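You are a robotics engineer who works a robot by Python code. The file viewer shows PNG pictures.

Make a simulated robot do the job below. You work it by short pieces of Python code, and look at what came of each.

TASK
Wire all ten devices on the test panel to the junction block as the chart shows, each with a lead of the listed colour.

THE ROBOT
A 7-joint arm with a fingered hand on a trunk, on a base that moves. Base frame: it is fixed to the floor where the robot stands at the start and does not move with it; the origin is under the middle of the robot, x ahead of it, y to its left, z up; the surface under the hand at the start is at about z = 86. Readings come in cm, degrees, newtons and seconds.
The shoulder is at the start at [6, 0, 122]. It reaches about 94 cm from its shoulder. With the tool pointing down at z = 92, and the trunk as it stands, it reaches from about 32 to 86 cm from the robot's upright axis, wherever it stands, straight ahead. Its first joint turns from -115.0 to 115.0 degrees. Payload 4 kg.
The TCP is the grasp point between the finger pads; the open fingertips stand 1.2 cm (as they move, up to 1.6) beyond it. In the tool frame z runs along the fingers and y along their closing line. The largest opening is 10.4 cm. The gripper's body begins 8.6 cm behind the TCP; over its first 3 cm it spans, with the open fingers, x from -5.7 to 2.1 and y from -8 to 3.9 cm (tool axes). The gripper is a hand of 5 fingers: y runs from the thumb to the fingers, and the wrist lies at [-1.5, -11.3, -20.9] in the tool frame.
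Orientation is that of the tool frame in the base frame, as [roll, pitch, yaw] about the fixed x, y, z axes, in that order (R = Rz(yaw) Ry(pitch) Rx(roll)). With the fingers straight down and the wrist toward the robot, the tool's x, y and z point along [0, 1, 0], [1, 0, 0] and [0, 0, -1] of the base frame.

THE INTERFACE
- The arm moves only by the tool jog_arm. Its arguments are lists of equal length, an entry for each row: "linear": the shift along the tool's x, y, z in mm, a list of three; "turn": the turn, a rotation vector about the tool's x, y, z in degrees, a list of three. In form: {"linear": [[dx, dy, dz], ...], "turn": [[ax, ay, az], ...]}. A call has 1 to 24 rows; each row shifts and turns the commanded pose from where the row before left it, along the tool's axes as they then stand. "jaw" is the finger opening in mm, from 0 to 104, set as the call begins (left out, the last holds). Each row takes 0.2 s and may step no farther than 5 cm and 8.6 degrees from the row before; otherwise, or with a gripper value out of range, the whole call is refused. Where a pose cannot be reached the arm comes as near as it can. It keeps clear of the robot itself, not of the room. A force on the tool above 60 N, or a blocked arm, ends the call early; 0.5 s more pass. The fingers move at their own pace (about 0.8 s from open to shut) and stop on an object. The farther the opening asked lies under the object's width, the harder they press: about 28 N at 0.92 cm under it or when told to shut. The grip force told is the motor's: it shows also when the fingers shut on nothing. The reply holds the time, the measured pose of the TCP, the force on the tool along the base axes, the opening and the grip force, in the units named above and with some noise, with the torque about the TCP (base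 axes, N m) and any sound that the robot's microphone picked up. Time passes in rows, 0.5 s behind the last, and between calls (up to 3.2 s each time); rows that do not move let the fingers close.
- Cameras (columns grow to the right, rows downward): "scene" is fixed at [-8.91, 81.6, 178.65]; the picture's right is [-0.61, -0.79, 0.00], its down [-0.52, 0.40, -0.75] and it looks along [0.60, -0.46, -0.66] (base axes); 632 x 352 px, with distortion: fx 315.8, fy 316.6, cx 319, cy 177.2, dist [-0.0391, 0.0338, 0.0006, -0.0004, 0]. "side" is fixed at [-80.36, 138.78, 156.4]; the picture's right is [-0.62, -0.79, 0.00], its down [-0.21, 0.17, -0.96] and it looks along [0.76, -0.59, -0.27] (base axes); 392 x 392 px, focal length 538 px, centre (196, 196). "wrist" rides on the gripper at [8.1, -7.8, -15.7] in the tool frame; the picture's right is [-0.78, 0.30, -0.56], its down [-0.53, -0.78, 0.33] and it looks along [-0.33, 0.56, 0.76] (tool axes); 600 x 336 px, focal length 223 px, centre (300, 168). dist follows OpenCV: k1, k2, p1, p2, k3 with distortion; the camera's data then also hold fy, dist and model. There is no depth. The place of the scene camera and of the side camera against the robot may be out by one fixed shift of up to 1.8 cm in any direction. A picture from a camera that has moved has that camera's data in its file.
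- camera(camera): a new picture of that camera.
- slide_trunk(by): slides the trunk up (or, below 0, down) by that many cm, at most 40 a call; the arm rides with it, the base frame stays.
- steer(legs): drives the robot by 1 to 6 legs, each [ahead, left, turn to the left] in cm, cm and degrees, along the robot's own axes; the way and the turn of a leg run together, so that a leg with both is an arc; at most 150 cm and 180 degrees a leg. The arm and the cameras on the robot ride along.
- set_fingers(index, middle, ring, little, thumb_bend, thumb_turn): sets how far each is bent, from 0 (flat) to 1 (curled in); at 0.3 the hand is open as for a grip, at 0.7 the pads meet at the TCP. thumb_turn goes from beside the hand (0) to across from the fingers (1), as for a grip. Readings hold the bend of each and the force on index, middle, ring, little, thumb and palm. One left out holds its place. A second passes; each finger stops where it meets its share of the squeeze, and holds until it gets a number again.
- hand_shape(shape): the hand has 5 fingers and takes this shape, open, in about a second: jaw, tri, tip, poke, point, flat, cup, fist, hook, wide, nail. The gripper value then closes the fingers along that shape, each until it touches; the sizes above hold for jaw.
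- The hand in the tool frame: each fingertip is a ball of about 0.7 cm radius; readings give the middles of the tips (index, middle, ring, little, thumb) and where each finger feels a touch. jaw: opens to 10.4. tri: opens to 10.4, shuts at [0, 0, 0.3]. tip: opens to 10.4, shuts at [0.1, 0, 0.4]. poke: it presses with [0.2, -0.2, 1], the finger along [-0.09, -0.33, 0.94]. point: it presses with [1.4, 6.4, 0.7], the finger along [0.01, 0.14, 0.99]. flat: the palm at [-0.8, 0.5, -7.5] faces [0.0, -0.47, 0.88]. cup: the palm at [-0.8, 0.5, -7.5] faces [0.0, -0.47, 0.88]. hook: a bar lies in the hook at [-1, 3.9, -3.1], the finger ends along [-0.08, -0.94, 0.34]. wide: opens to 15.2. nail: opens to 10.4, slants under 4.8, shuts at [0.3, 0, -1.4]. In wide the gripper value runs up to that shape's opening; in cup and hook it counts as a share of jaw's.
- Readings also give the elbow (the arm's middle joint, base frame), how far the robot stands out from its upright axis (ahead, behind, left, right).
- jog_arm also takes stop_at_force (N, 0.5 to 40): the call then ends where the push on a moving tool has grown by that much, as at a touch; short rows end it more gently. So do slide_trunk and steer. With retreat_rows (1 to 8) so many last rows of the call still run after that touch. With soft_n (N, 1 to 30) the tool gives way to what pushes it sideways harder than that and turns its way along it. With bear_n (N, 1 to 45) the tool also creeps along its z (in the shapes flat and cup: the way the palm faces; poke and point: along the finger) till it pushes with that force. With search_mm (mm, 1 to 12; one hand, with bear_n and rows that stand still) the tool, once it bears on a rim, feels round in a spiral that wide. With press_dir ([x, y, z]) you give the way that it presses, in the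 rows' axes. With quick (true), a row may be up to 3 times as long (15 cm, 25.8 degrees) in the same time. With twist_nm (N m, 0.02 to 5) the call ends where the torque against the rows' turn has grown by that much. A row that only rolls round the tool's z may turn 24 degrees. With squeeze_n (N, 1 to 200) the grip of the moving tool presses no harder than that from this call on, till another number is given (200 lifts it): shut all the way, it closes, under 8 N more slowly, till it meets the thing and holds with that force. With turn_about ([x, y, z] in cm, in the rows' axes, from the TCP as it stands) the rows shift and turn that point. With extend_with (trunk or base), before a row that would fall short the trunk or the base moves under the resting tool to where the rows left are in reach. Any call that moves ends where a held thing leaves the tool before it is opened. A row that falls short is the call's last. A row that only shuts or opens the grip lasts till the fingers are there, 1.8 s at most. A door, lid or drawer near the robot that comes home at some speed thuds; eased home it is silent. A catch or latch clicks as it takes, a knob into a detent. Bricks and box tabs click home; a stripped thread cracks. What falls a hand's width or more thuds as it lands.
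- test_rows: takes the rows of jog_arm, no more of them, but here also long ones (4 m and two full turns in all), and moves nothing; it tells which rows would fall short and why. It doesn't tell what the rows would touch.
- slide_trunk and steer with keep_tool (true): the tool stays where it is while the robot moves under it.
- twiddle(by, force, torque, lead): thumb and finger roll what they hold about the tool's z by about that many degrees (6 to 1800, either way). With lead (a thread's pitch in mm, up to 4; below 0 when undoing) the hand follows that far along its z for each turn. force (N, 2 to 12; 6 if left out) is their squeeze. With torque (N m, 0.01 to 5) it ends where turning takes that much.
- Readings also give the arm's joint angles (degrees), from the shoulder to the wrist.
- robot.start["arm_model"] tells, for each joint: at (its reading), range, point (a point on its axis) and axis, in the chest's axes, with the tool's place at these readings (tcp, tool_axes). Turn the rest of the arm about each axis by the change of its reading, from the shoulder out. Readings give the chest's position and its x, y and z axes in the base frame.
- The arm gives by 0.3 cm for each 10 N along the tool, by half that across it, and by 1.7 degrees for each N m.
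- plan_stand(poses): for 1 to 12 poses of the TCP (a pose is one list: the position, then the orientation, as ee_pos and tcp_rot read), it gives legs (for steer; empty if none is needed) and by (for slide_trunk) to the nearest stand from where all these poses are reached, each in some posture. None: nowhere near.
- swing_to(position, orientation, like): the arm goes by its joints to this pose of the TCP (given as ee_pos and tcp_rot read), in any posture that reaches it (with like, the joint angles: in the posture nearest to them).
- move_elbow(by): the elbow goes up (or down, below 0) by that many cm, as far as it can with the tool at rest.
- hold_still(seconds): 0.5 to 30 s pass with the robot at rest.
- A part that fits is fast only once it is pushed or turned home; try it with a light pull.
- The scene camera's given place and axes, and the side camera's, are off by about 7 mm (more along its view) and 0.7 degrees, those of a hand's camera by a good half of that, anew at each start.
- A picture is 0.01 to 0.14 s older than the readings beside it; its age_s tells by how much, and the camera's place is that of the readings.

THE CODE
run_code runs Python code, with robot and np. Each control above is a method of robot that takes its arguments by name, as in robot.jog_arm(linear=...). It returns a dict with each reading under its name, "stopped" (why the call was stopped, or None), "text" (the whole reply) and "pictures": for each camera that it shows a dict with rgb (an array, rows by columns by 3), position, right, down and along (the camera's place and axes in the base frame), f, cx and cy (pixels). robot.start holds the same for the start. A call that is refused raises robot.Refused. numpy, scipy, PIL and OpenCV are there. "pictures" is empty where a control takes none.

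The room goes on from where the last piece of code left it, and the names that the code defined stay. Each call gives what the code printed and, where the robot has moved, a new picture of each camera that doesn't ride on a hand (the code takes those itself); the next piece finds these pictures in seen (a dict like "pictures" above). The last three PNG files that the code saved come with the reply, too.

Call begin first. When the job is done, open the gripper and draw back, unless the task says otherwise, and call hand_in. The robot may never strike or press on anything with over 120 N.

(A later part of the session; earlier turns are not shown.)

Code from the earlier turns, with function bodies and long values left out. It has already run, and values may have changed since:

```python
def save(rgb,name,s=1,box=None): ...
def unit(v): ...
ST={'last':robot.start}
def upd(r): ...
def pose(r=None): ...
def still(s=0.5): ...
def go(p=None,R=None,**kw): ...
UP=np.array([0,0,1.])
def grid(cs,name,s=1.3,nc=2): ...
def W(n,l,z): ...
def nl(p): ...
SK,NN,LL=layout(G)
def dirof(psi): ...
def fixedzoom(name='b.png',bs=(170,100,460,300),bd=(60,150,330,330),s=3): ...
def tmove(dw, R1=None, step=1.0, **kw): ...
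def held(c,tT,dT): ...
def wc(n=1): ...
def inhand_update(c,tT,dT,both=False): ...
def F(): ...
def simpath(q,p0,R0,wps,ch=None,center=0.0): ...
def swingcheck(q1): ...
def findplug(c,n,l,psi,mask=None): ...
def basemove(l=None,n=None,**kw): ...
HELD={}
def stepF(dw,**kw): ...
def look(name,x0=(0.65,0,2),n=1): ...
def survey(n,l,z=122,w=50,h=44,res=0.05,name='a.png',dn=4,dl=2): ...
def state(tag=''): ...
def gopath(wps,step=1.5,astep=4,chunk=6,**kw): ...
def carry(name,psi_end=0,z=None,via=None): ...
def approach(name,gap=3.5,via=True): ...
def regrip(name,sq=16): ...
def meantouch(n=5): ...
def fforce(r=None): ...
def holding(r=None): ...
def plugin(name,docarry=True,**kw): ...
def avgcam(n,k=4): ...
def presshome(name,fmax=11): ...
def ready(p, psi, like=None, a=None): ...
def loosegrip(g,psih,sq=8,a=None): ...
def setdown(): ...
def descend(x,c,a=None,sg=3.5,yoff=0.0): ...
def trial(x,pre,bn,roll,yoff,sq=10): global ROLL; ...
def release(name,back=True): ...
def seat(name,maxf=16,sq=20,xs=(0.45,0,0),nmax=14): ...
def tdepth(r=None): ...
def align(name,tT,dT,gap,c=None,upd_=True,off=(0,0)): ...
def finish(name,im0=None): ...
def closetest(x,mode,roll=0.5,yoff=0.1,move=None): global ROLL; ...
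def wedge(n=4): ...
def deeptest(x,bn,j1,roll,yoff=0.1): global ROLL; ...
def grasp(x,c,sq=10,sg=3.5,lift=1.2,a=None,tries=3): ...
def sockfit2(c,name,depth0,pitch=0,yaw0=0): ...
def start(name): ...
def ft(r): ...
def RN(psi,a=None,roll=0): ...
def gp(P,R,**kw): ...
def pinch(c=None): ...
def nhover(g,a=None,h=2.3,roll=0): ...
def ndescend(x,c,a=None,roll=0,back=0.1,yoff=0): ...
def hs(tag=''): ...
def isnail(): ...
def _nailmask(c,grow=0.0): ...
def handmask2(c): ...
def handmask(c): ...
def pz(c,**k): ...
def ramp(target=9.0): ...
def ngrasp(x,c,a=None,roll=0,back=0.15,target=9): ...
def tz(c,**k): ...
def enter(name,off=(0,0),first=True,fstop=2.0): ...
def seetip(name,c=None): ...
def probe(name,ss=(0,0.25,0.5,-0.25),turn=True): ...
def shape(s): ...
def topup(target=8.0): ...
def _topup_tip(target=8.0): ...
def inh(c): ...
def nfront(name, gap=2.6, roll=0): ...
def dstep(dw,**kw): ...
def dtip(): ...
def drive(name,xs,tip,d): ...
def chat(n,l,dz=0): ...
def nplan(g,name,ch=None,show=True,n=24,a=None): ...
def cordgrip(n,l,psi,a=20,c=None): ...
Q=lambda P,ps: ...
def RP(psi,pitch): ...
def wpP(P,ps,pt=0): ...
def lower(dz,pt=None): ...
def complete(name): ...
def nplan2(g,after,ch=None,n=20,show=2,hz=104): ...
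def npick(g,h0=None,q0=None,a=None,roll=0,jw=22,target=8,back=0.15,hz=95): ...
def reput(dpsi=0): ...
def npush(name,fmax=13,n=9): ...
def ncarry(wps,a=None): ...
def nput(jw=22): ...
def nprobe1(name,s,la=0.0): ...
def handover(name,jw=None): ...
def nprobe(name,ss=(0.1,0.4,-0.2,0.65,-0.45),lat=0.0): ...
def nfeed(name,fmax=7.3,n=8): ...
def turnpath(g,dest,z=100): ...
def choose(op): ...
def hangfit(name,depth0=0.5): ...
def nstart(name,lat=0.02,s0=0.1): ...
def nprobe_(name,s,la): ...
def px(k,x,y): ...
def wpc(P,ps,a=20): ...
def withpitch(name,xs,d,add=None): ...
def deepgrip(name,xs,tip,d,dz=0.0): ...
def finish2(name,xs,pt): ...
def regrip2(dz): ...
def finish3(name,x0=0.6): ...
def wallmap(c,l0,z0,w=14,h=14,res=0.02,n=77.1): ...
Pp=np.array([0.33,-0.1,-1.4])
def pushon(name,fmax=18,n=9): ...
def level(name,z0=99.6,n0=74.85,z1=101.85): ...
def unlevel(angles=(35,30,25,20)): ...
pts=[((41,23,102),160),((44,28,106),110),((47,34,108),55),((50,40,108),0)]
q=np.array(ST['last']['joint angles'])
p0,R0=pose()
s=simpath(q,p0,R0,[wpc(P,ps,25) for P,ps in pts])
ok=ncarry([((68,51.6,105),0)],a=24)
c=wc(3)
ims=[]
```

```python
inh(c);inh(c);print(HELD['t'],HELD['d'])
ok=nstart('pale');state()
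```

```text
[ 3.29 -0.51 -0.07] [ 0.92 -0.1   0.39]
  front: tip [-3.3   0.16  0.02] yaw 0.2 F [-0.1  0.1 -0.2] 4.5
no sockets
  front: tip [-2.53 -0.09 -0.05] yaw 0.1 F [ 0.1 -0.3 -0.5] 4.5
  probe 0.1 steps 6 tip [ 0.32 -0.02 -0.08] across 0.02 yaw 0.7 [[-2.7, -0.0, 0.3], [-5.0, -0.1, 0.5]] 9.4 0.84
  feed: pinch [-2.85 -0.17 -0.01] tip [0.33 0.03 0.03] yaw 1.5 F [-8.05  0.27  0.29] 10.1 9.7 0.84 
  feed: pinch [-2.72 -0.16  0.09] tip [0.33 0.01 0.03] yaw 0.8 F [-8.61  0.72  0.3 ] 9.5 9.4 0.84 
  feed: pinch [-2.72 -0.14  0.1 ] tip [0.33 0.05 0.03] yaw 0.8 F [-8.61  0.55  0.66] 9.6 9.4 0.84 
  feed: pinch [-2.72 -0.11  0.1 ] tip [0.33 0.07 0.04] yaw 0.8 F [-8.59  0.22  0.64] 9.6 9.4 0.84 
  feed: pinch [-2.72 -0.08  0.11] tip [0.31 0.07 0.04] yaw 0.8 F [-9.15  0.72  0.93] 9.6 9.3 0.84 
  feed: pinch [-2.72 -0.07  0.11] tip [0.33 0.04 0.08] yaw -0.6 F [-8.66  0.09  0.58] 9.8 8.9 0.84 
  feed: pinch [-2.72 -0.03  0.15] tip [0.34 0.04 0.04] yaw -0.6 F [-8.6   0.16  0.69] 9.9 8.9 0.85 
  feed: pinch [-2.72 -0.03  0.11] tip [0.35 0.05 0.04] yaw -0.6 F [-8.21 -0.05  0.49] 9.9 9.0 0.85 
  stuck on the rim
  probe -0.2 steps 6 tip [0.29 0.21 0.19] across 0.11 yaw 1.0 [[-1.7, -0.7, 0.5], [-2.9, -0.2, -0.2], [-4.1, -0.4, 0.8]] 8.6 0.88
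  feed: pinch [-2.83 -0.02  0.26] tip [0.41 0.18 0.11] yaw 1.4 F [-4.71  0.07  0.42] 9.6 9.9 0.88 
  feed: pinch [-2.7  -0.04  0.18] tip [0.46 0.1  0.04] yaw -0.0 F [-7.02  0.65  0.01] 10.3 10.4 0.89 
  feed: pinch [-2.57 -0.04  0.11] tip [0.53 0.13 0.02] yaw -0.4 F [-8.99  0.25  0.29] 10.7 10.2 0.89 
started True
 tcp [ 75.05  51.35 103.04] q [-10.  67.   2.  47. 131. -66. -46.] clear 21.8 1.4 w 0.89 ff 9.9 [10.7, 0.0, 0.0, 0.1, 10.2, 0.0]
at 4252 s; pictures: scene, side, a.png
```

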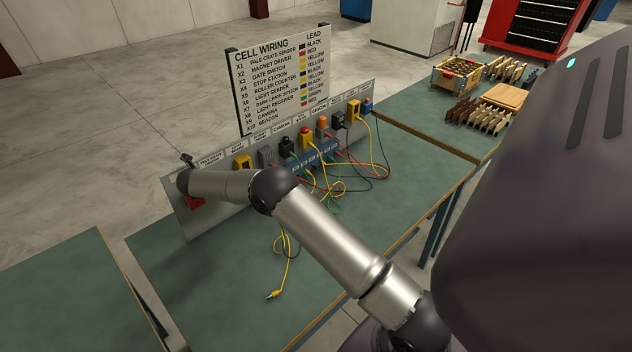

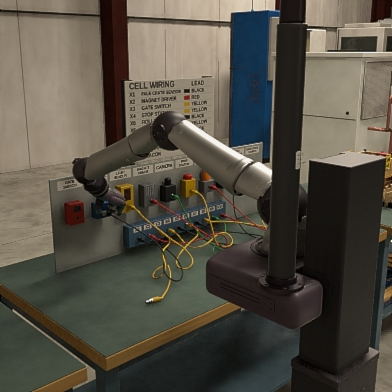

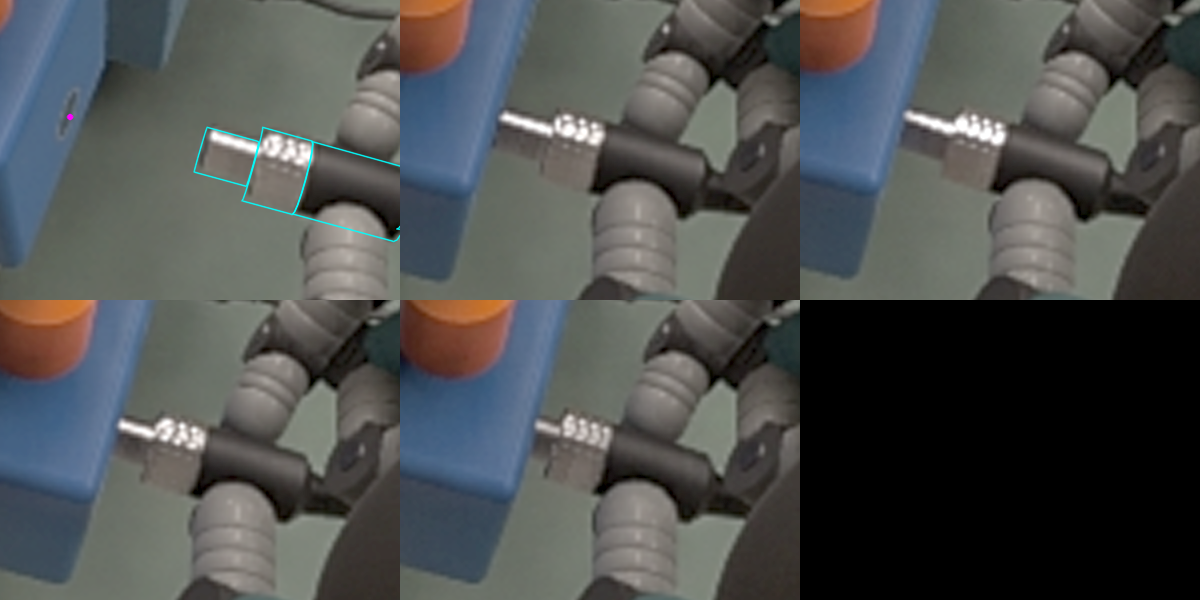

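```python
r,f_=dstep(UP*0.15+LL*0.02);print(f_)
r,f_=dstep(UP*np.clip((f_[2]+0.5)*0.08,0,0.12)+NN*0.04);print(f_);c=wc(2);im0=tz(c,gain=1.6,half=50,s=4);inh(c);print(nl(dtip()-SK['pale']))
xs,tip,d,ims=handover('pale');save(np.hstack([np.vstack(ims),im0]),'a.png',1.5)
c=wc(2);save(c['rgb'],'b.png',1.6)
```

```text
[-8.09  0.02 -0.25]
[-8.9   0.23 -0.08]
[0.76 0.18 0.19]
   open [0.0, 0.1, 0.1, 0.0, 0.1, 0.0] 2.23 None 
no sockets
no sockets
   hang: views [ 0.86  0.   -2.06] [ 0.64 -0.07 -2.57] pitch -1.6 yaw -2.7 -> [ 0.77  0.03 -2.4 ]
at 4267 s; pictures: scene, side, a.png, b.png
```

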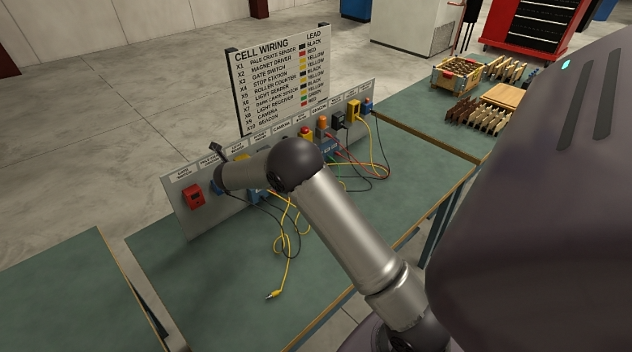

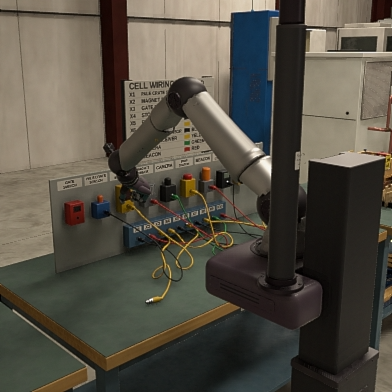

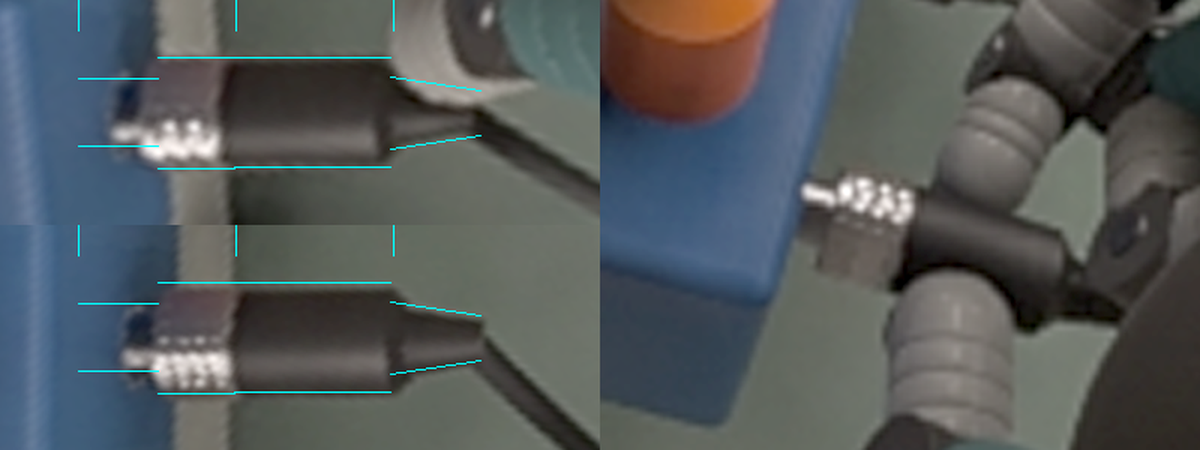

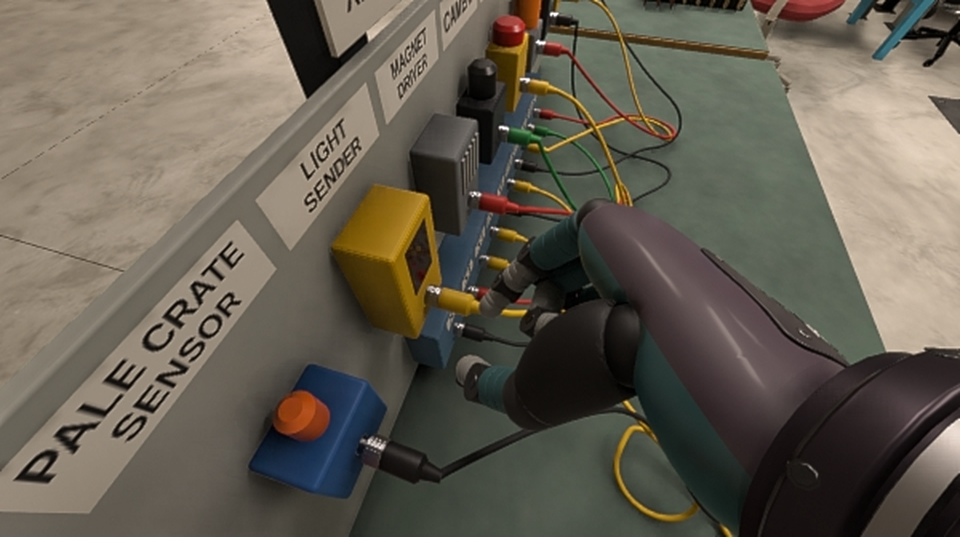

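```python
xs=np.array([0.72,0.0,-2.4]);d=unit(dirof(xs[2])+UP*np.tan(np.radians(0.8)));tip=SK['pale']+d*xs[0]
ok=deepgrip('pale',xs,tip,d);still();print(ok,F(),tdepth())
c,x_,fun,pm=look('pale',(0.7,0,0),2);print(x_,pm);save(np.hstack([tz(c,gain=1.6,half=50,s=5)]),'a.png')
```

```text
no sockets
no sockets
   deep grip w 1.62 [8.8, 0.1, 0.0, 0.0, 8.3, 0.0] (array([ 0.11, -0.06]), array([0.14, 0.13])) [-0.11  0.03 -0.26]
True [ 0.47 -0.38 -0.2 ] (array([0.17, 0.02]), array([0.17, 0.11]))
no sockets
[ 0.67 -0.09  0.39] [-2.82 -0.07 -0.38]
at 4279 s; pictures: scene, side, a.png
```

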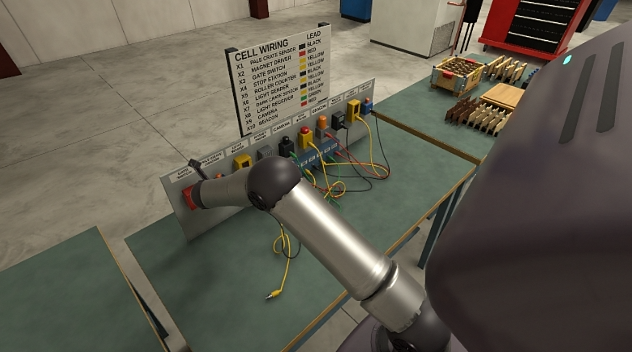

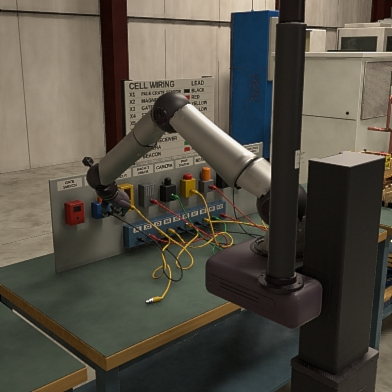

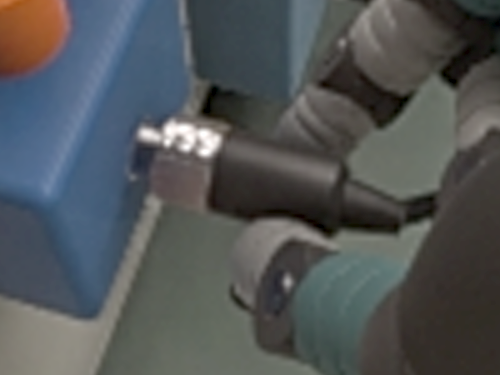

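```python
ok=regrip2(0.22)
if ok: finish3('pale',0.7)
```

```text
deep grip w 0.88 [11.6, 0.1, 0.0, 0.0, 10.4, 0.0] (array([0.28, 0.12]), array([0.31, 0.17])) [-0.15 -1.17  0.21]
no sockets
no sockets
   seen [0.79 0.09 4.34] pinch [-2.63 -0.16 -0.13] | push 0.0 [-4.32 -0.77  0.06] 19.8  
no sockets
   seen [ 0.73 -0.06  0.87] pinch [-2.6  -0.12 -0.24] | push 0.24 [-7.7   0.08  0.03] 19.4  
no sockets
   seen [ 0.7  -0.06 -1.31] pinch [-2.62  0.06 -0.08] | push 0.24 [-12.36  -0.19  -0.08] 19.9  
no sockets
   seen [ 0.9  -0.13  0.36] pinch [-2.36 -0.14 -0.17] | push 0.24 [-13.71  -0.02  -0.77] 19.9  
no sockets
   seen [ 0.91 -0.16 -0.16] pinch [-2.35 -0.08 -0.05] | push 0.24 [-13.47   0.49  -1.21] 19.9 snap 
no sockets
   seen [ 1.24 -0.08 -1.83] pinch [-2.02  0.   -0.21] | push 0.2 [-17.53  -0.01   0.13] 20.3  
no sockets
 released; depth fit [ 1.22 -0.03 -1.29]   
RESULT pale True
 tcp [ 72.07  51.68 107.31] q [-15.  55.  -5.  68. 125. -55. -26.] clear 28.5 4.9 w 2.55 ff 0.0 [0.1, 0.1, 0.0, 0.1, 0.1, 0.0]
at 4299 s; pictures: scene, side, b.png, a.png
```

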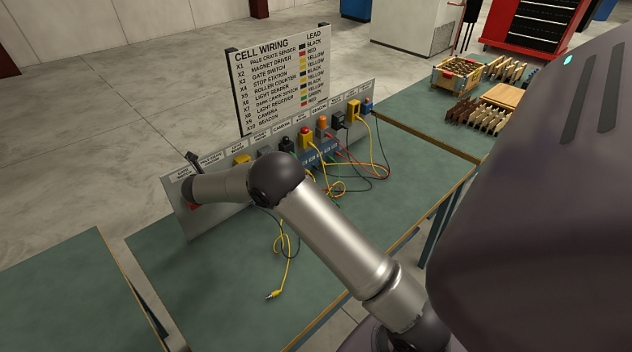

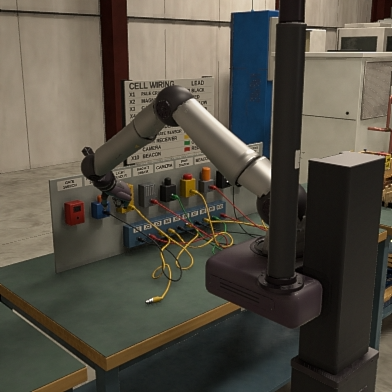

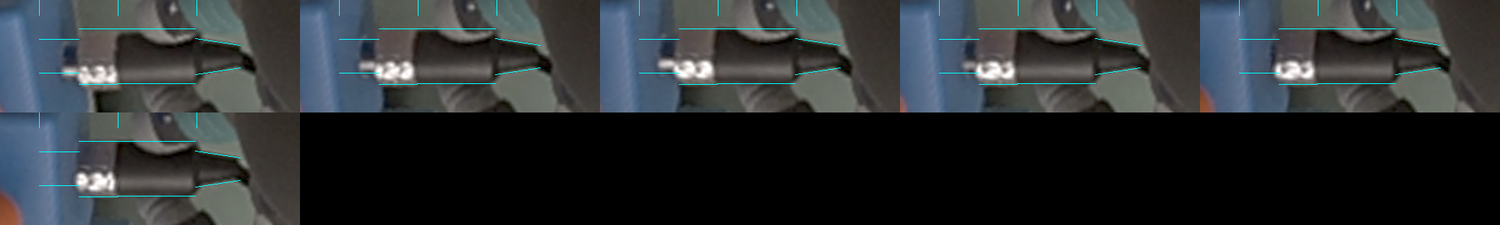

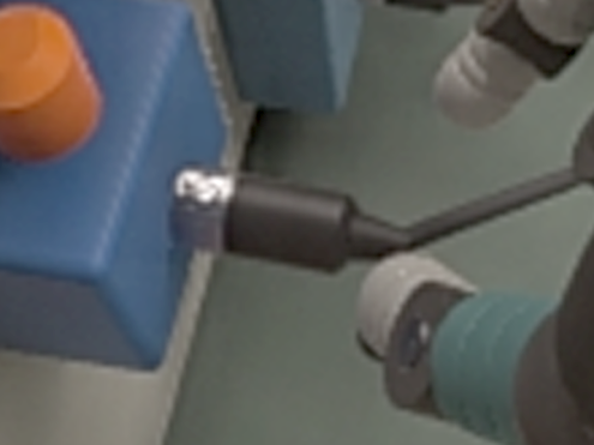

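```python
tmove(UP*6-NN*4,step=1.5);go(W(56,52,116),step=2)
basemove(n=-7,l=48)
c=survey(38,56,z=124,w=50,h=46,res=0.045,dn=16,dl=-6);cS=c
g,f=findplug(c,43.6,58,85);print(g,f)
after=[((g[0],g[1],94),g[2]),((47,58,101),g[2]/2),((54,60,107),0)]
for bn,bl in [(-7,48),(-7,42),(-7,54),(-4,48)]:
    print(bn,bl);h0,op=nplan2(g,after,ch=chat(bn,bl),hz=110,show=3)
```

```text
base [ -6.97  48.19  -0.33 122.41] None
survey tcp [ 42.81  54.05 105.02] q [ -6.  23.   6. 121. 140. -24. -29.] clear 46.6 18.3 w 2.55 ff 0.0 [0.0, 0.0, 0.0, 0.0, 0.1, 0.1]  
[43.07 57.51 80.18] 0.41956545930290234
-7 48
   [ 44.  26.  47. 127. -40. -11.  56.] -> [-29.  44.  -1.  90. 123. -57. -14.] {'margin': 24.25, 'err': 0.0, 'arm': 25.05, 'hand': 0.03, 'elbow': 137.22, 'trav': 210.61, 'score': 54.16}
   [ 11.  19.  10. 127. -63. -23.  87.] -> [-42.  46. -20.  90. 137. -50. -22.] {'margin': 24.25, 'err': 0.0, 'arm': 25.25, 'hand': 0.03, 'elbow': 137.72, 'trav': 238.29, 'score': 53.96}
   [-26.  22. -32. 127. -67. -35.  99.] -> [-71.  75. -75.  90.  33.  46. 107.] {'margin': 24.25, 'err': 0.0, 'arm': 24.1, 'hand': 0.03, 'elbow': 131.46, 'trav': 172.64, 'score': 48.37}
-7 42
   [ 22.  23.  34. 127. -21. -13.  48.] -> [-34.  48.   0.  82. 126. -64. -14.] {'margin': 24.93, 'err': 0.0, 'arm': 25.06, 'hand': 0.03, 'elbow': 137.25, 'trav': 196.35, 'score': 55.29}
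   [-39.  23. -34. 127. -57. -29.  99.] -> [-73.  74. -73.  82.  26.  53. 116.] {'margin': 24.92, 'err': 0.0, 'arm': 23.75, 'hand': 0.03, 'elbow': 131.75, 'trav': 165.17, 'score': 49.65}
   [ 43.  34.  60. 127.  32. -15. -14.] -> [ -1.  63.  56.  82.  87. -93.  -5.] {'margin': 21.69, 'err': 0.0, 'arm': 21.61, 'hand': 0.03, 'elbow': 128.62, 'trav': 139.26, 'score': 43.44}
-7 54
   [ 46.  24.  37. 126. -79. -18.  90.] -> [-29.  42. -10.  95. 123. -48. -17.] {'margin': 25.71, 'err': 0.0, 'arm': 25.13, 'hand': 0.03, 'elbow': 137.43, 'trav': 237.81, 'score': 55.02}
   [ 67.  37.  64. 126. -36.  -2.  37.] -> [-16.  42.   9.  95. 112. -56. -11.] {'margin': 25.71, 'err': 0.0, 'arm': 24.55, 'hand': 0.03, 'elbow': 135.97, 'trav': 205.82, 'score': 54.25}
   [-17.  24. -35. 126. -76. -42. 100.] -> [-67.  72. -74.  95.  33.  38. 101.] {'margin': 25.7, 'err': 0.0, 'arm': 24.17, 'hand': 0.03, 'elbow': 133.4, 'trav': 170.58, 'score': 52.21}
-4 48
   [ 44.  21.  46. 133. -45. -15.  62.] -> [-25.  42.   7.  96. 117. -60.  -8.] {'margin': 18.86, 'err': 0.0, 'arm': 24.96, 'hand': 0.03, 'elbow': 137.0, 'trav': 205.87, 'score': 48.72}
   [ 55.  27.  58. 133. -22. -11.  37.] -> [-14.  44.  22.  96. 109. -67.  -5.] {'margin': 18.86, 'err': 0.0, 'arm': 24.41, 'hand': 0.03, 'elbow': 135.63, 'trav': 190.93, 'score': 47.55}
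   [ 60.  31.  65. 133.   3. -10.   8.] -> [  1.  51.  45.  96.  96. -81.  -2.] {'margin': 18.86, 'err': 0.0, 'arm': 22.94, 'hand': 0.03, 'elbow': 131.96, 'trav': 161.1, 'score': 44.04}
at 4306 s; pictures: scene, side, a.png
```

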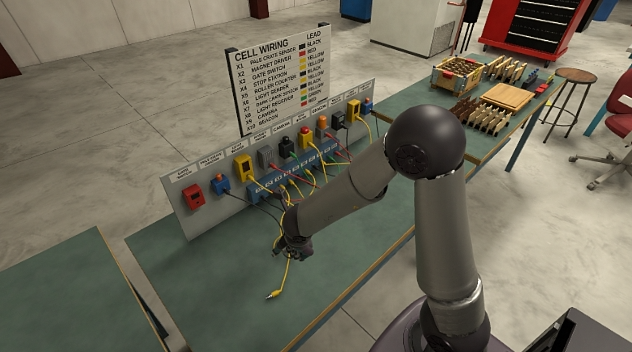

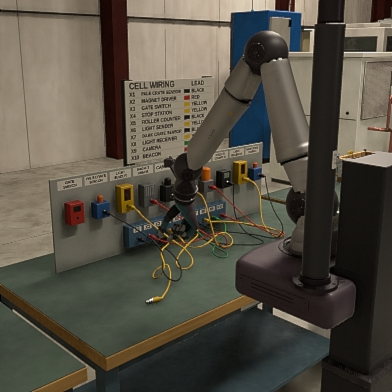

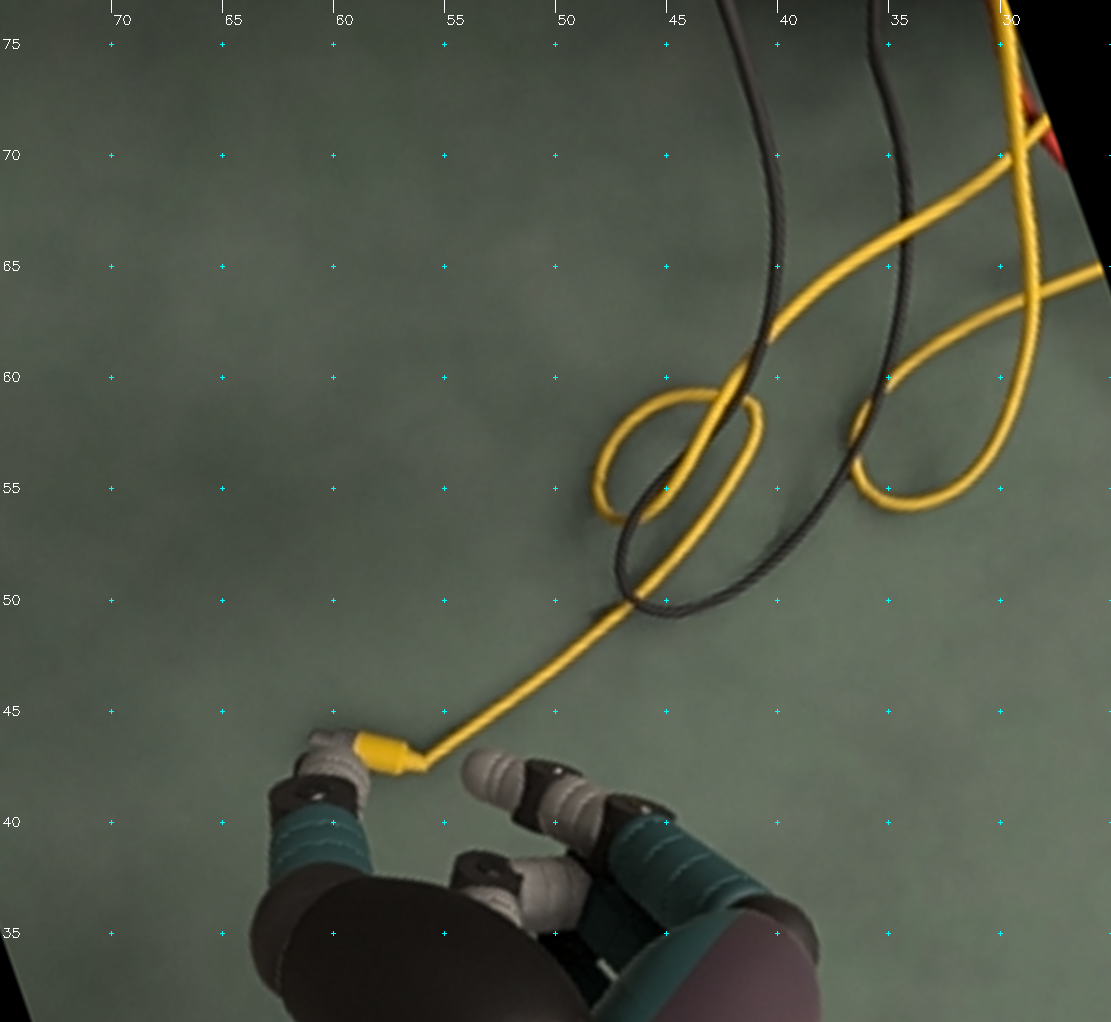

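```python
g=np.array([43.1,57.7,79.0]);tmove(UP*8,step=2)
after=[((g[0],g[1],94),g[2]),((45,66,94),80),((49,64,102),40),((54,62,107),0)]
h0,op=nplan2(g,after,hz=110,show=4,n=30);o=choose(op);print(o['q0'].round(0),swingcheck(o['q0']))
ok=npick(g,h0,o['q0'],a=25,jw=21,back=0.1);print(ok);state()
```

```text
[ 39.  24.  42. 128. -42. -13.  61.] -> [-35.  46.  -8.  88. 129. -56. -17.] {'margin': 23.93, 'err': 0.0, 'arm': 25.12, 'hand': 0.02, 'elbow': 137.39, 'trav': 215.04, 'score': 53.85}
   [ 50.  30.  55. 128. -11.  -9.  26.] -> [-16.  47.  20.  88. 111. -68.  -9.] {'margin': 23.95, 'err': 0.0, 'arm': 24.16, 'hand': 0.02, 'elbow': 135.02, 'trav': 180.44, 'score': 52.28}
   [-27.  22. -33. 128. -65. -34.  99.] -> [-72.  74. -74.  88.  30.  48. 111.] {'margin': 23.93, 'err': 0.0, 'arm': 24.01, 'hand': 0.02, 'elbow': 131.94, 'trav': 169.81, 'score': 48.71}
   [ 54.  33.  61. 128.  13.  -9.  -0.] -> [ -1.  55.  44.  88.  95. -82.  -6.] {'margin': 23.95, 'err': 0.0, 'arm': 22.55, 'hand': 0.02, 'elbow': 130.95, 'trav': 153.16, 'score': 48.17}
[ 39.  24.  42. 128. -42. -13.  61.] (np.float64(46.5509867644106), np.float64(24.099274890357552), np.float64(109.99742293158972), np.float64(50.92823484829219))
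over tcp [42.93 56.66 93.55] q [  7.  47.   9. 124. -15. -33.  31.] clear 34.2 8.8 w 2.1 ff 0.0 [0.0, 0.1, 0.0, 0.0, 0.0, 0.0]  
plug [43.04 57.85 75.43] 0.288
touch [42.96 57.69 86.81] stopped in row 8: th [0.0, 0.0, 0.0, 0.0, 0.0, 0.1] None
  bear z [42.98 57.68 86.79] w 2.12 ff 0.0 [0.0, 0.0, 0.1, 0.0, 2.8, 0.0] touch [None, None, None, None, [-0.23, -2.02, -0.9]] F [-0.7  0.3  3. ]  
  shut z [42.98 57.69 86.76] w 0.95 ff 5.2 [7.4, 0.0, 0.0, 0.0, 7.0, 0.0] touch [[0.3, 0.84, -1.33], None, None, None, [0.29, -0.91, -1.39]] F [-0.1 -0.5  2.8]  
  lift z [42.93 57.82 87.67] w 0.82 ff 7.7 [7.7, 0.0, 0.0, 0.0, 7.6, 0.0] touch [[0.27, 0.58, -1.26], None, None, None, [0.25, -0.92, -1.44]] F [ 0.2 -0.  -0.6]  
  in hand [ 3.26 -0.39  0.  ] [ 0.91 -0.05  0.42] [-0.01 -0.26 -2.89] [ 0.01  0.   -0.32]
True
 tcp [43.09 58.19 86.28] q [  1.  61.   8. 119.  -6. -42.  28.] clear 27.0 1.5 w 0.82 ff 7.7 [7.7, 0.0, 0.0, 0.0, 7.6, 0.0]
at 4334 s; pictures: scene, side, a.png
```

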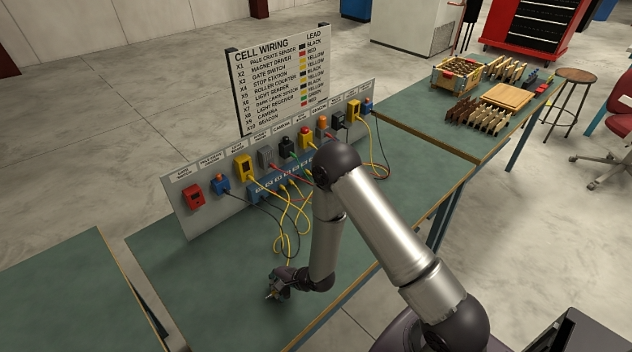

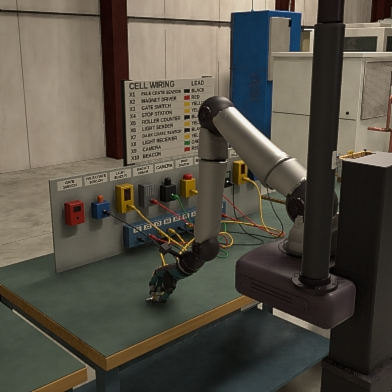

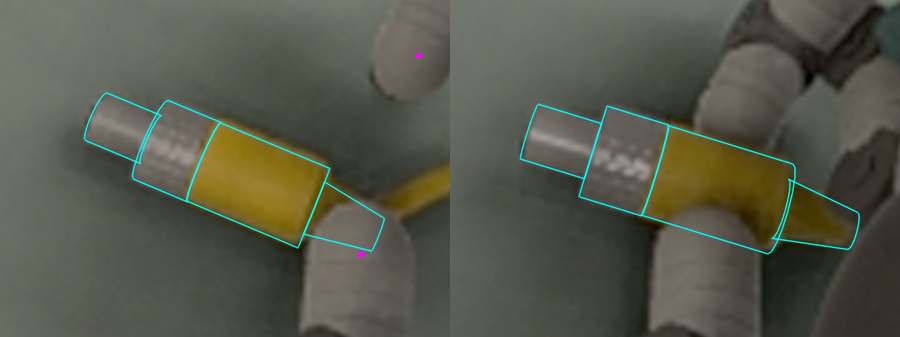

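```python
ramp(10)
for P,ps in [((44,60,92),80),((47,67,94),85)]:
    r=gp(W(*P),RN(ps,25),step=0.8,stop_at_force=2.5);still();f_=F();print(nl(pinch()).round(1),f_,r['stopped'],fforce())
ok=ncarry([((50,65,101),45),((55,62,106),0)],a=25);state()
basemove(l=59,n=-2.5,keep_tool=True);state()
if ok: ok=ncarry([((63,63,106),0),((70,64,106),0)],a=25);still();hs()
fixedzoom('b.png',bs=(170,130,390,330),bd=(50,160,270,320),s=3)
ok=ncarry([((68,61.4,105),0)],a=25);still();c=wc(3);state()
ims=[]
for a in (30,25,18,10):
    d0=unit([np.cos(np.radians(a)),-0.04,np.sin(np.radians(a))]);t0=Pp+d0*3.3
    t,d,xx,f=inhand_update(c,t0,d0);t,d,xx,f=inhand_update(c,t,d);t,d,xx,f=inhand_update(c,t,d);print(a,t,d,round(f,4))
    ims.append(pz(c,gain=1.4,half=40,s=5.5,plugs=[held(c,t,d)]))
ims.append(pz(c,gain=1.4,half=40,s=5.5));grid(ims,'a.png',1,3)
```

```text
[43.9 60.1 91.9] [-0.22 -0.15  0.08] None 9.8
[47.1 66.8 93.9] [ 0.31 -0.35 -0.2 ] None 9.850000000000001
 carry [ 49.9  65.2 101. ] w 0.83 9.9 F [-0.1 -0.5 -1. ] clear [37.8 14.8]
 carry [ 55.   62.  105.9] w 0.83 9.9 F [-0.4  1.   0. ] clear [40.5 19.9]
 tcp [ 55.39  61.94 104.47] q [-40.  49. -17.  83. 141. -56. -29.] clear 40.5 19.9 w 0.83 ff 9.8 [9.9, 0.0, 0.1, 0.0, 9.8, 0.2]  
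base [ -2.6   59.06  -0.33 122.47] None
 tcp [ 55.25  61.74 104.57] q [-36.  41. -22. 102. 134. -42. -26.] clear 41.6 19.8 w 0.82 ff 10.4 [9.9, 0.0, 0.0, 0.1, 9.8, 0.0]  
 carry [ 63.   63.  105.9] w 0.82 9.8 F [-0.  -0.2 -0.3] clear [35.2 13.6]
 carry [ 69.9  64.  106. ] w 0.82 9.9 F [-0.5  0.2 -1.1] clear [29.6  6.9]
 z [ 70.08  63.93 105.98] w 0.82 ff 10.1 [9.9, 0.1, 0.1, 0.0, 9.8, 0.1] touch [[0.39, 0.62, -1.25], None, None, None, [0.3, -0.74, -1.42]] F [-0.  -0.3 -0.1]  
 carry [ 67.8  61.5 105.1] w 0.82 9.8 F [-1.   0.6  0. ] clear [30.6  8.7]
 tcp [ 68.2   61.48 103.73] q [-24.  55. -16.  73. 140. -49. -40.] clear 30.5 8.7 w 0.82 ff 10.1 [9.8, 0.0, 0.0, 0.1, 9.8, 0.0]  
30 [ 3.14 -0.4   0.22] [ 0.86 -0.06  0.5 ] -14.3667
25 [ 3.32 -0.55 -0.01] [ 0.9  -0.1   0.42] -14.6621
18 [ 3.48 -0.73 -0.38] [ 0.94 -0.16  0.31] -14.6902
10 [ 3.65 -0.95 -0.82] [ 0.96 -0.21  0.17] -14.3583
at 4359 s; pictures: scene, side, b.png, a.png
```

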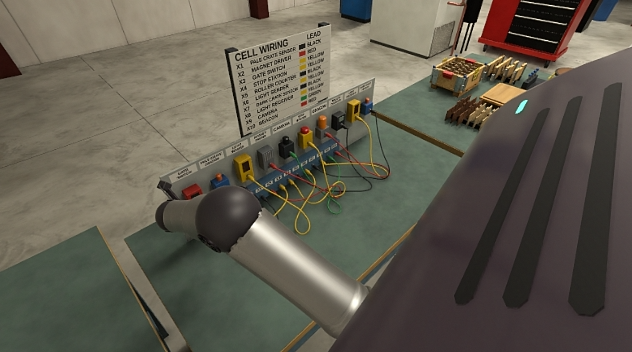

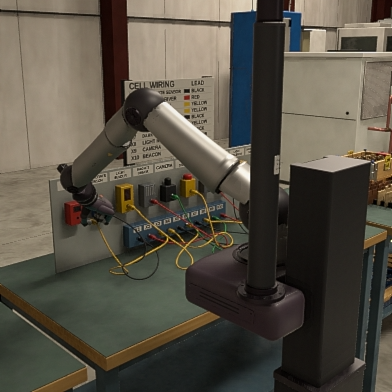

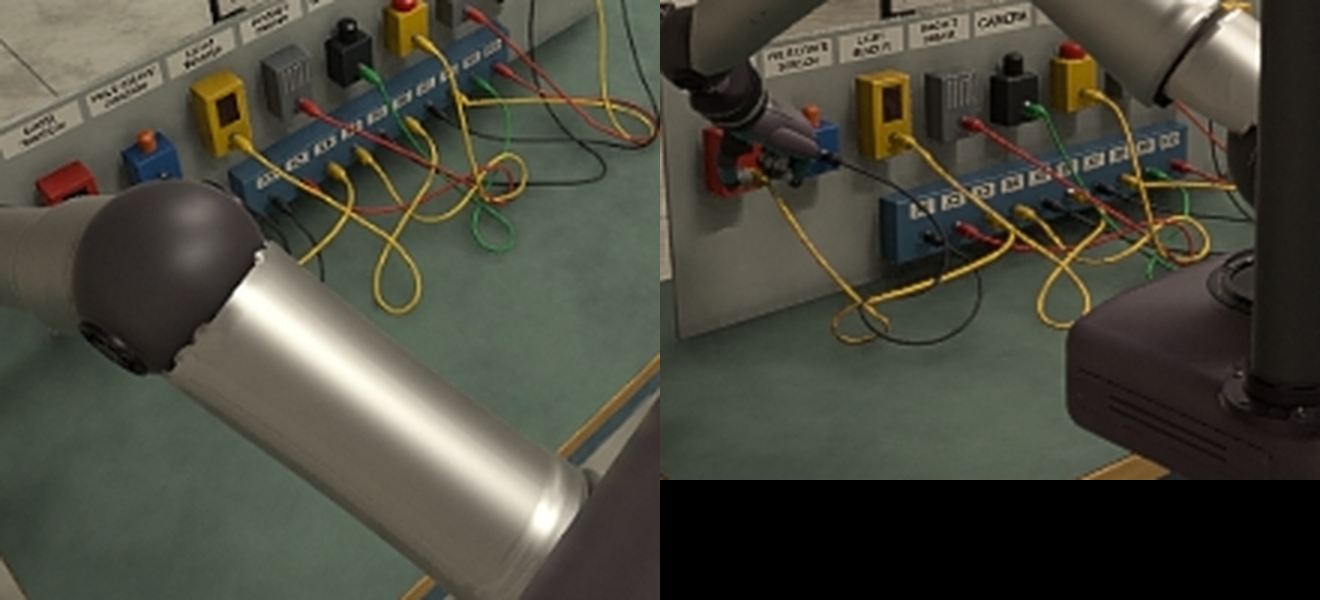

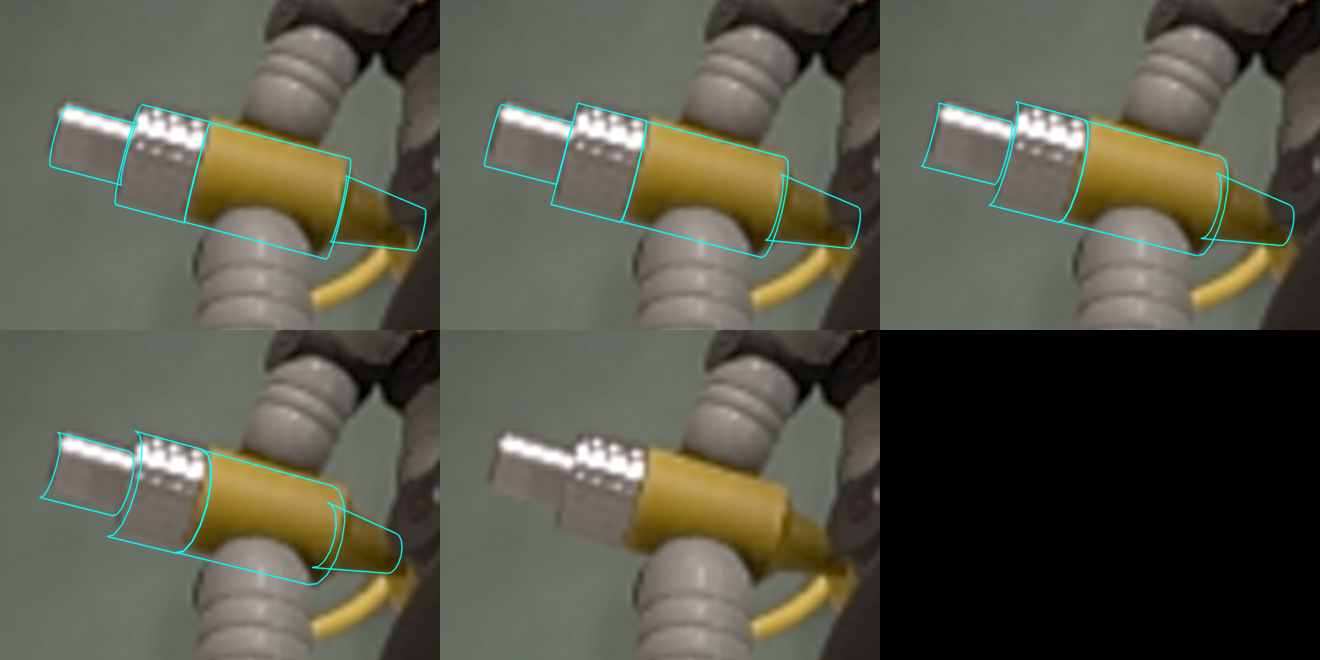

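```python
inh(c);inh(c);print(HELD['t'],HELD['d'])
ok=nstart('gate',s0=-0.05);state()
```

```text
[ 3.29 -0.52  0.01] [ 0.9  -0.1   0.41]
  front: tip [-3.12  0.05 -0.08] yaw -0.0 F [-0.3  0.1 -0.2] 5.1
no sockets
  front: tip [-2.5  -0.21  0.08] yaw -0.3 F [-0.1 -0.1 -0.1] 5.0
  probe -0.05 steps 8 tip [0.65 0.06 0.06] across 0.03 yaw 2.3 [[-1.4, -0.4, -0.1], [-2.3, -0.5, 0.5], [-4.3, -1.2, 0.2]] 9.1 0.8
  feed: pinch [-2.6  -0.18  0.08] tip [0.77 0.05 0.07] yaw 3.0 F [-4.46 -0.64 -0.39] 9.0 8.8 0.8 
  feed: pinch [-2.47 -0.24  0.09] tip [0.86 0.05 0.06] yaw 3.8 F [-6.27 -0.3  -0.43] 9.1 9.4 0.84 
started True
 tcp [ 74.75  61.15 102.95] q [-18.  68. -10.  47. 141. -63. -45.] clear 23.4 1.7 w 0.84 ff 10.0 [9.1, 0.0, 0.0, 0.1, 9.4, 0.0]
at 4375 s; pictures: scene, side, a.png
```

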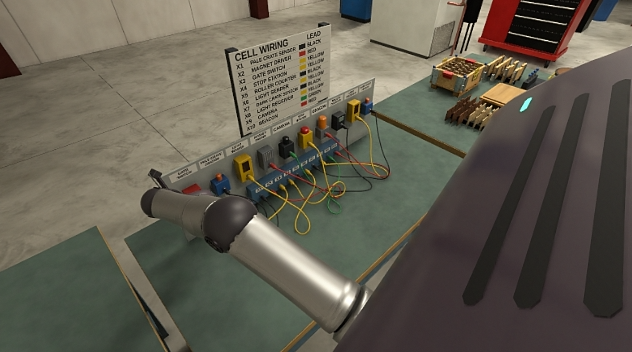

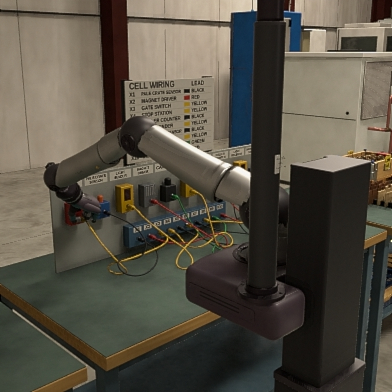

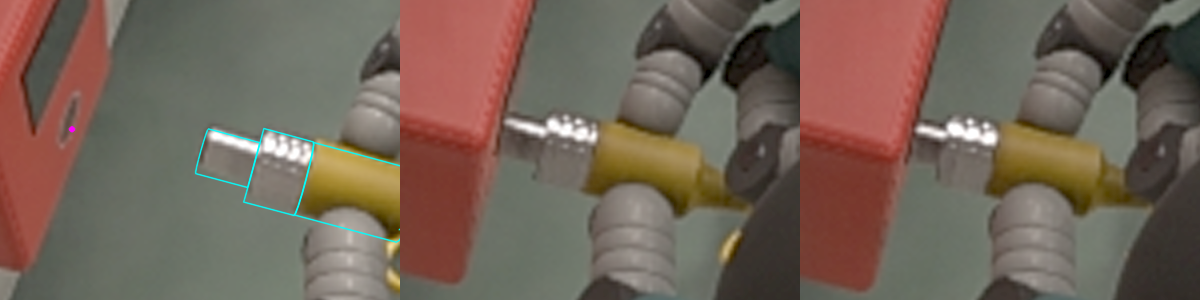

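```python
r,f_=dstep(NN*0.12+LL*0.04);print(f_)
if -f_[0]<7.3: r,f_=dstep(NN*0.1+LL*0.02);print(f_)
c=wc(2);im0=tz(c,gain=1.6,half=50,s=4);inh(c);print(nl(dtip()-SK['gate']))
xs,tip,d,ims=handover('gate');save(np.hstack([np.vstack(ims),im0]),'a.png',1.5)
c=wc(2);save(c['rgb'],'b.png',1.6)
```

```text
[-8.28 -0.57  0.2 ]
[1.06 0.01 0.06]
   open [0.1, 0.1, 0.1, 0.1, 0.1, 0.0] 2.08 None 
no sockets
no sockets
   hang: views [0.61 0.   0.  ] [0.61 0.08 2.19] pitch 7.1 yaw 2.8 -> [ 0.72 -0.01  2.8 ]
at 4389 s; pictures: scene, side, a.png, b.png
```

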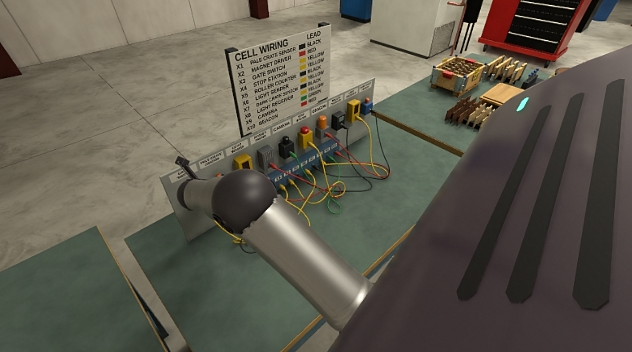

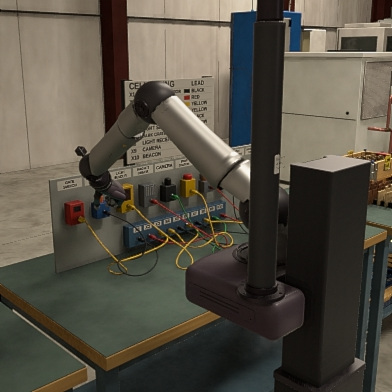

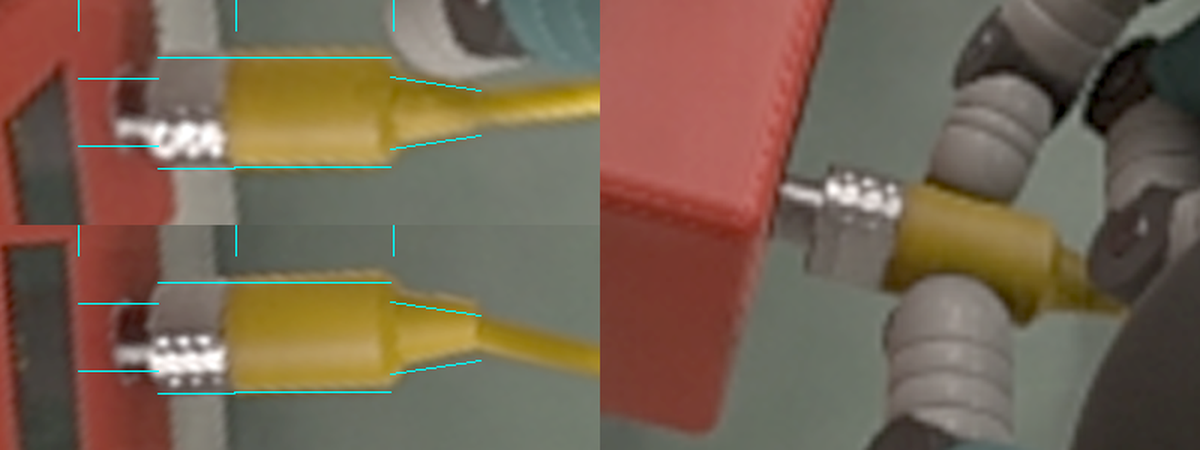

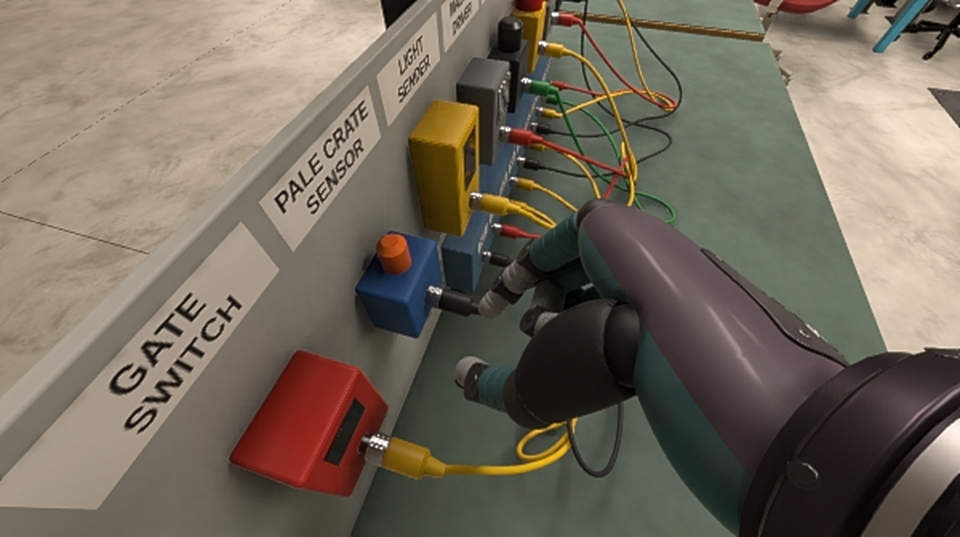

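```python
xs=np.array([0.65,0.03,1.0]);d=unit(dirof(xs[2])+UP*np.tan(np.radians(0.8)));tip=SK['gate']+d*xs[0]
ok=deepgrip('gate',xs,tip,d,dz=0.05);still();print(ok,F(),tdepth())
c,x_,fun,pm=look('gate',(0.65,0,0),2);print(x_,pm);save(np.hstack([tz(c,gain=1.6,half=50,s=5)]),'a.png')
```

```text
no sockets
no sockets
   deep grip w 1.57 [9.1, 0.0, 0.1, 0.0, 8.8, 0.0] (array([0.21, 0.2 ]), array([0.24, 0.14])) [-1.06 -0.16 -0.47]
True [-1.36 -1.14  0.45] (array([0.2, 0.1]), array([0.27, 0.08]))
no sockets
[ 0.58  0.11 -0.9 ] [-2.84  0.04 -0.19]
at 4400 s; pictures: scene, side, a.png
```

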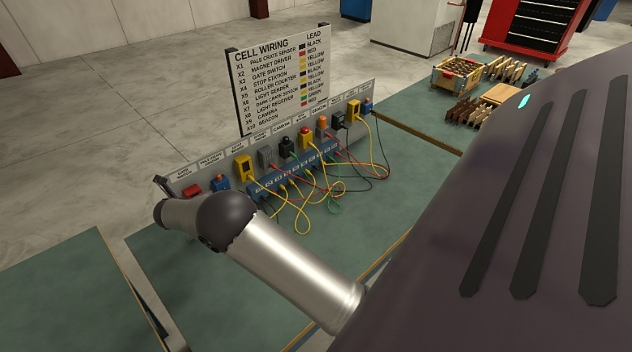

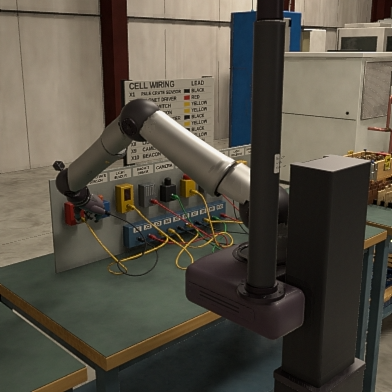

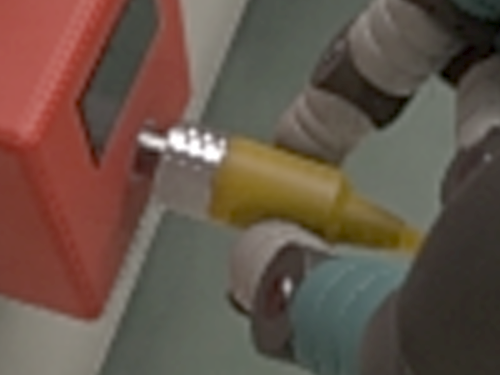

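```python
ok,st=seat('gate',xs=x_,maxf=16)
if st: grid(st,'b.png',0.75,5)
if ok: save(release('gate'),'a.png',1.2)
print(ok);state()
```

```text
no sockets
   seen [ 0.71 -0.08 -0.  ] pinch [-2.72 -0.19 -0.14] | push 0.24 [-8.99 -0.4   0.11] 17.3  
no sockets
   seen [ 0.7   0.02 -1.29] pinch [-2.68 -0.01 -0.12] | push 0.24 [-11.58  -0.11   0.18] 17.5  
no sockets
   seen [ 0.79 -0.01  1.29] pinch [-2.47 -0.15 -0.09] | push 0.24 [-10.1   -1.01  -0.21] 17.9 snap 
no sockets
   seen [ 1.27 -0.   -0.9 ] pinch [-2.03 -0.03 -0.04] | push 0.2 [-12.76  -0.72  -0.04] 17.7  
no sockets
 released; depth fit [ 1.26 -0.03  3.47]   
True
 tcp [ 72.01  61.38 107.59] q [-23.  56. -14.  68. 133. -51. -29.] clear 30.2 5.2 w 2.48 ff 0.1 [0.0, 0.0, 0.0, 0.1, 0.0, 0.0]
at 4414 s; pictures: scene, side, b.png, a.png
```

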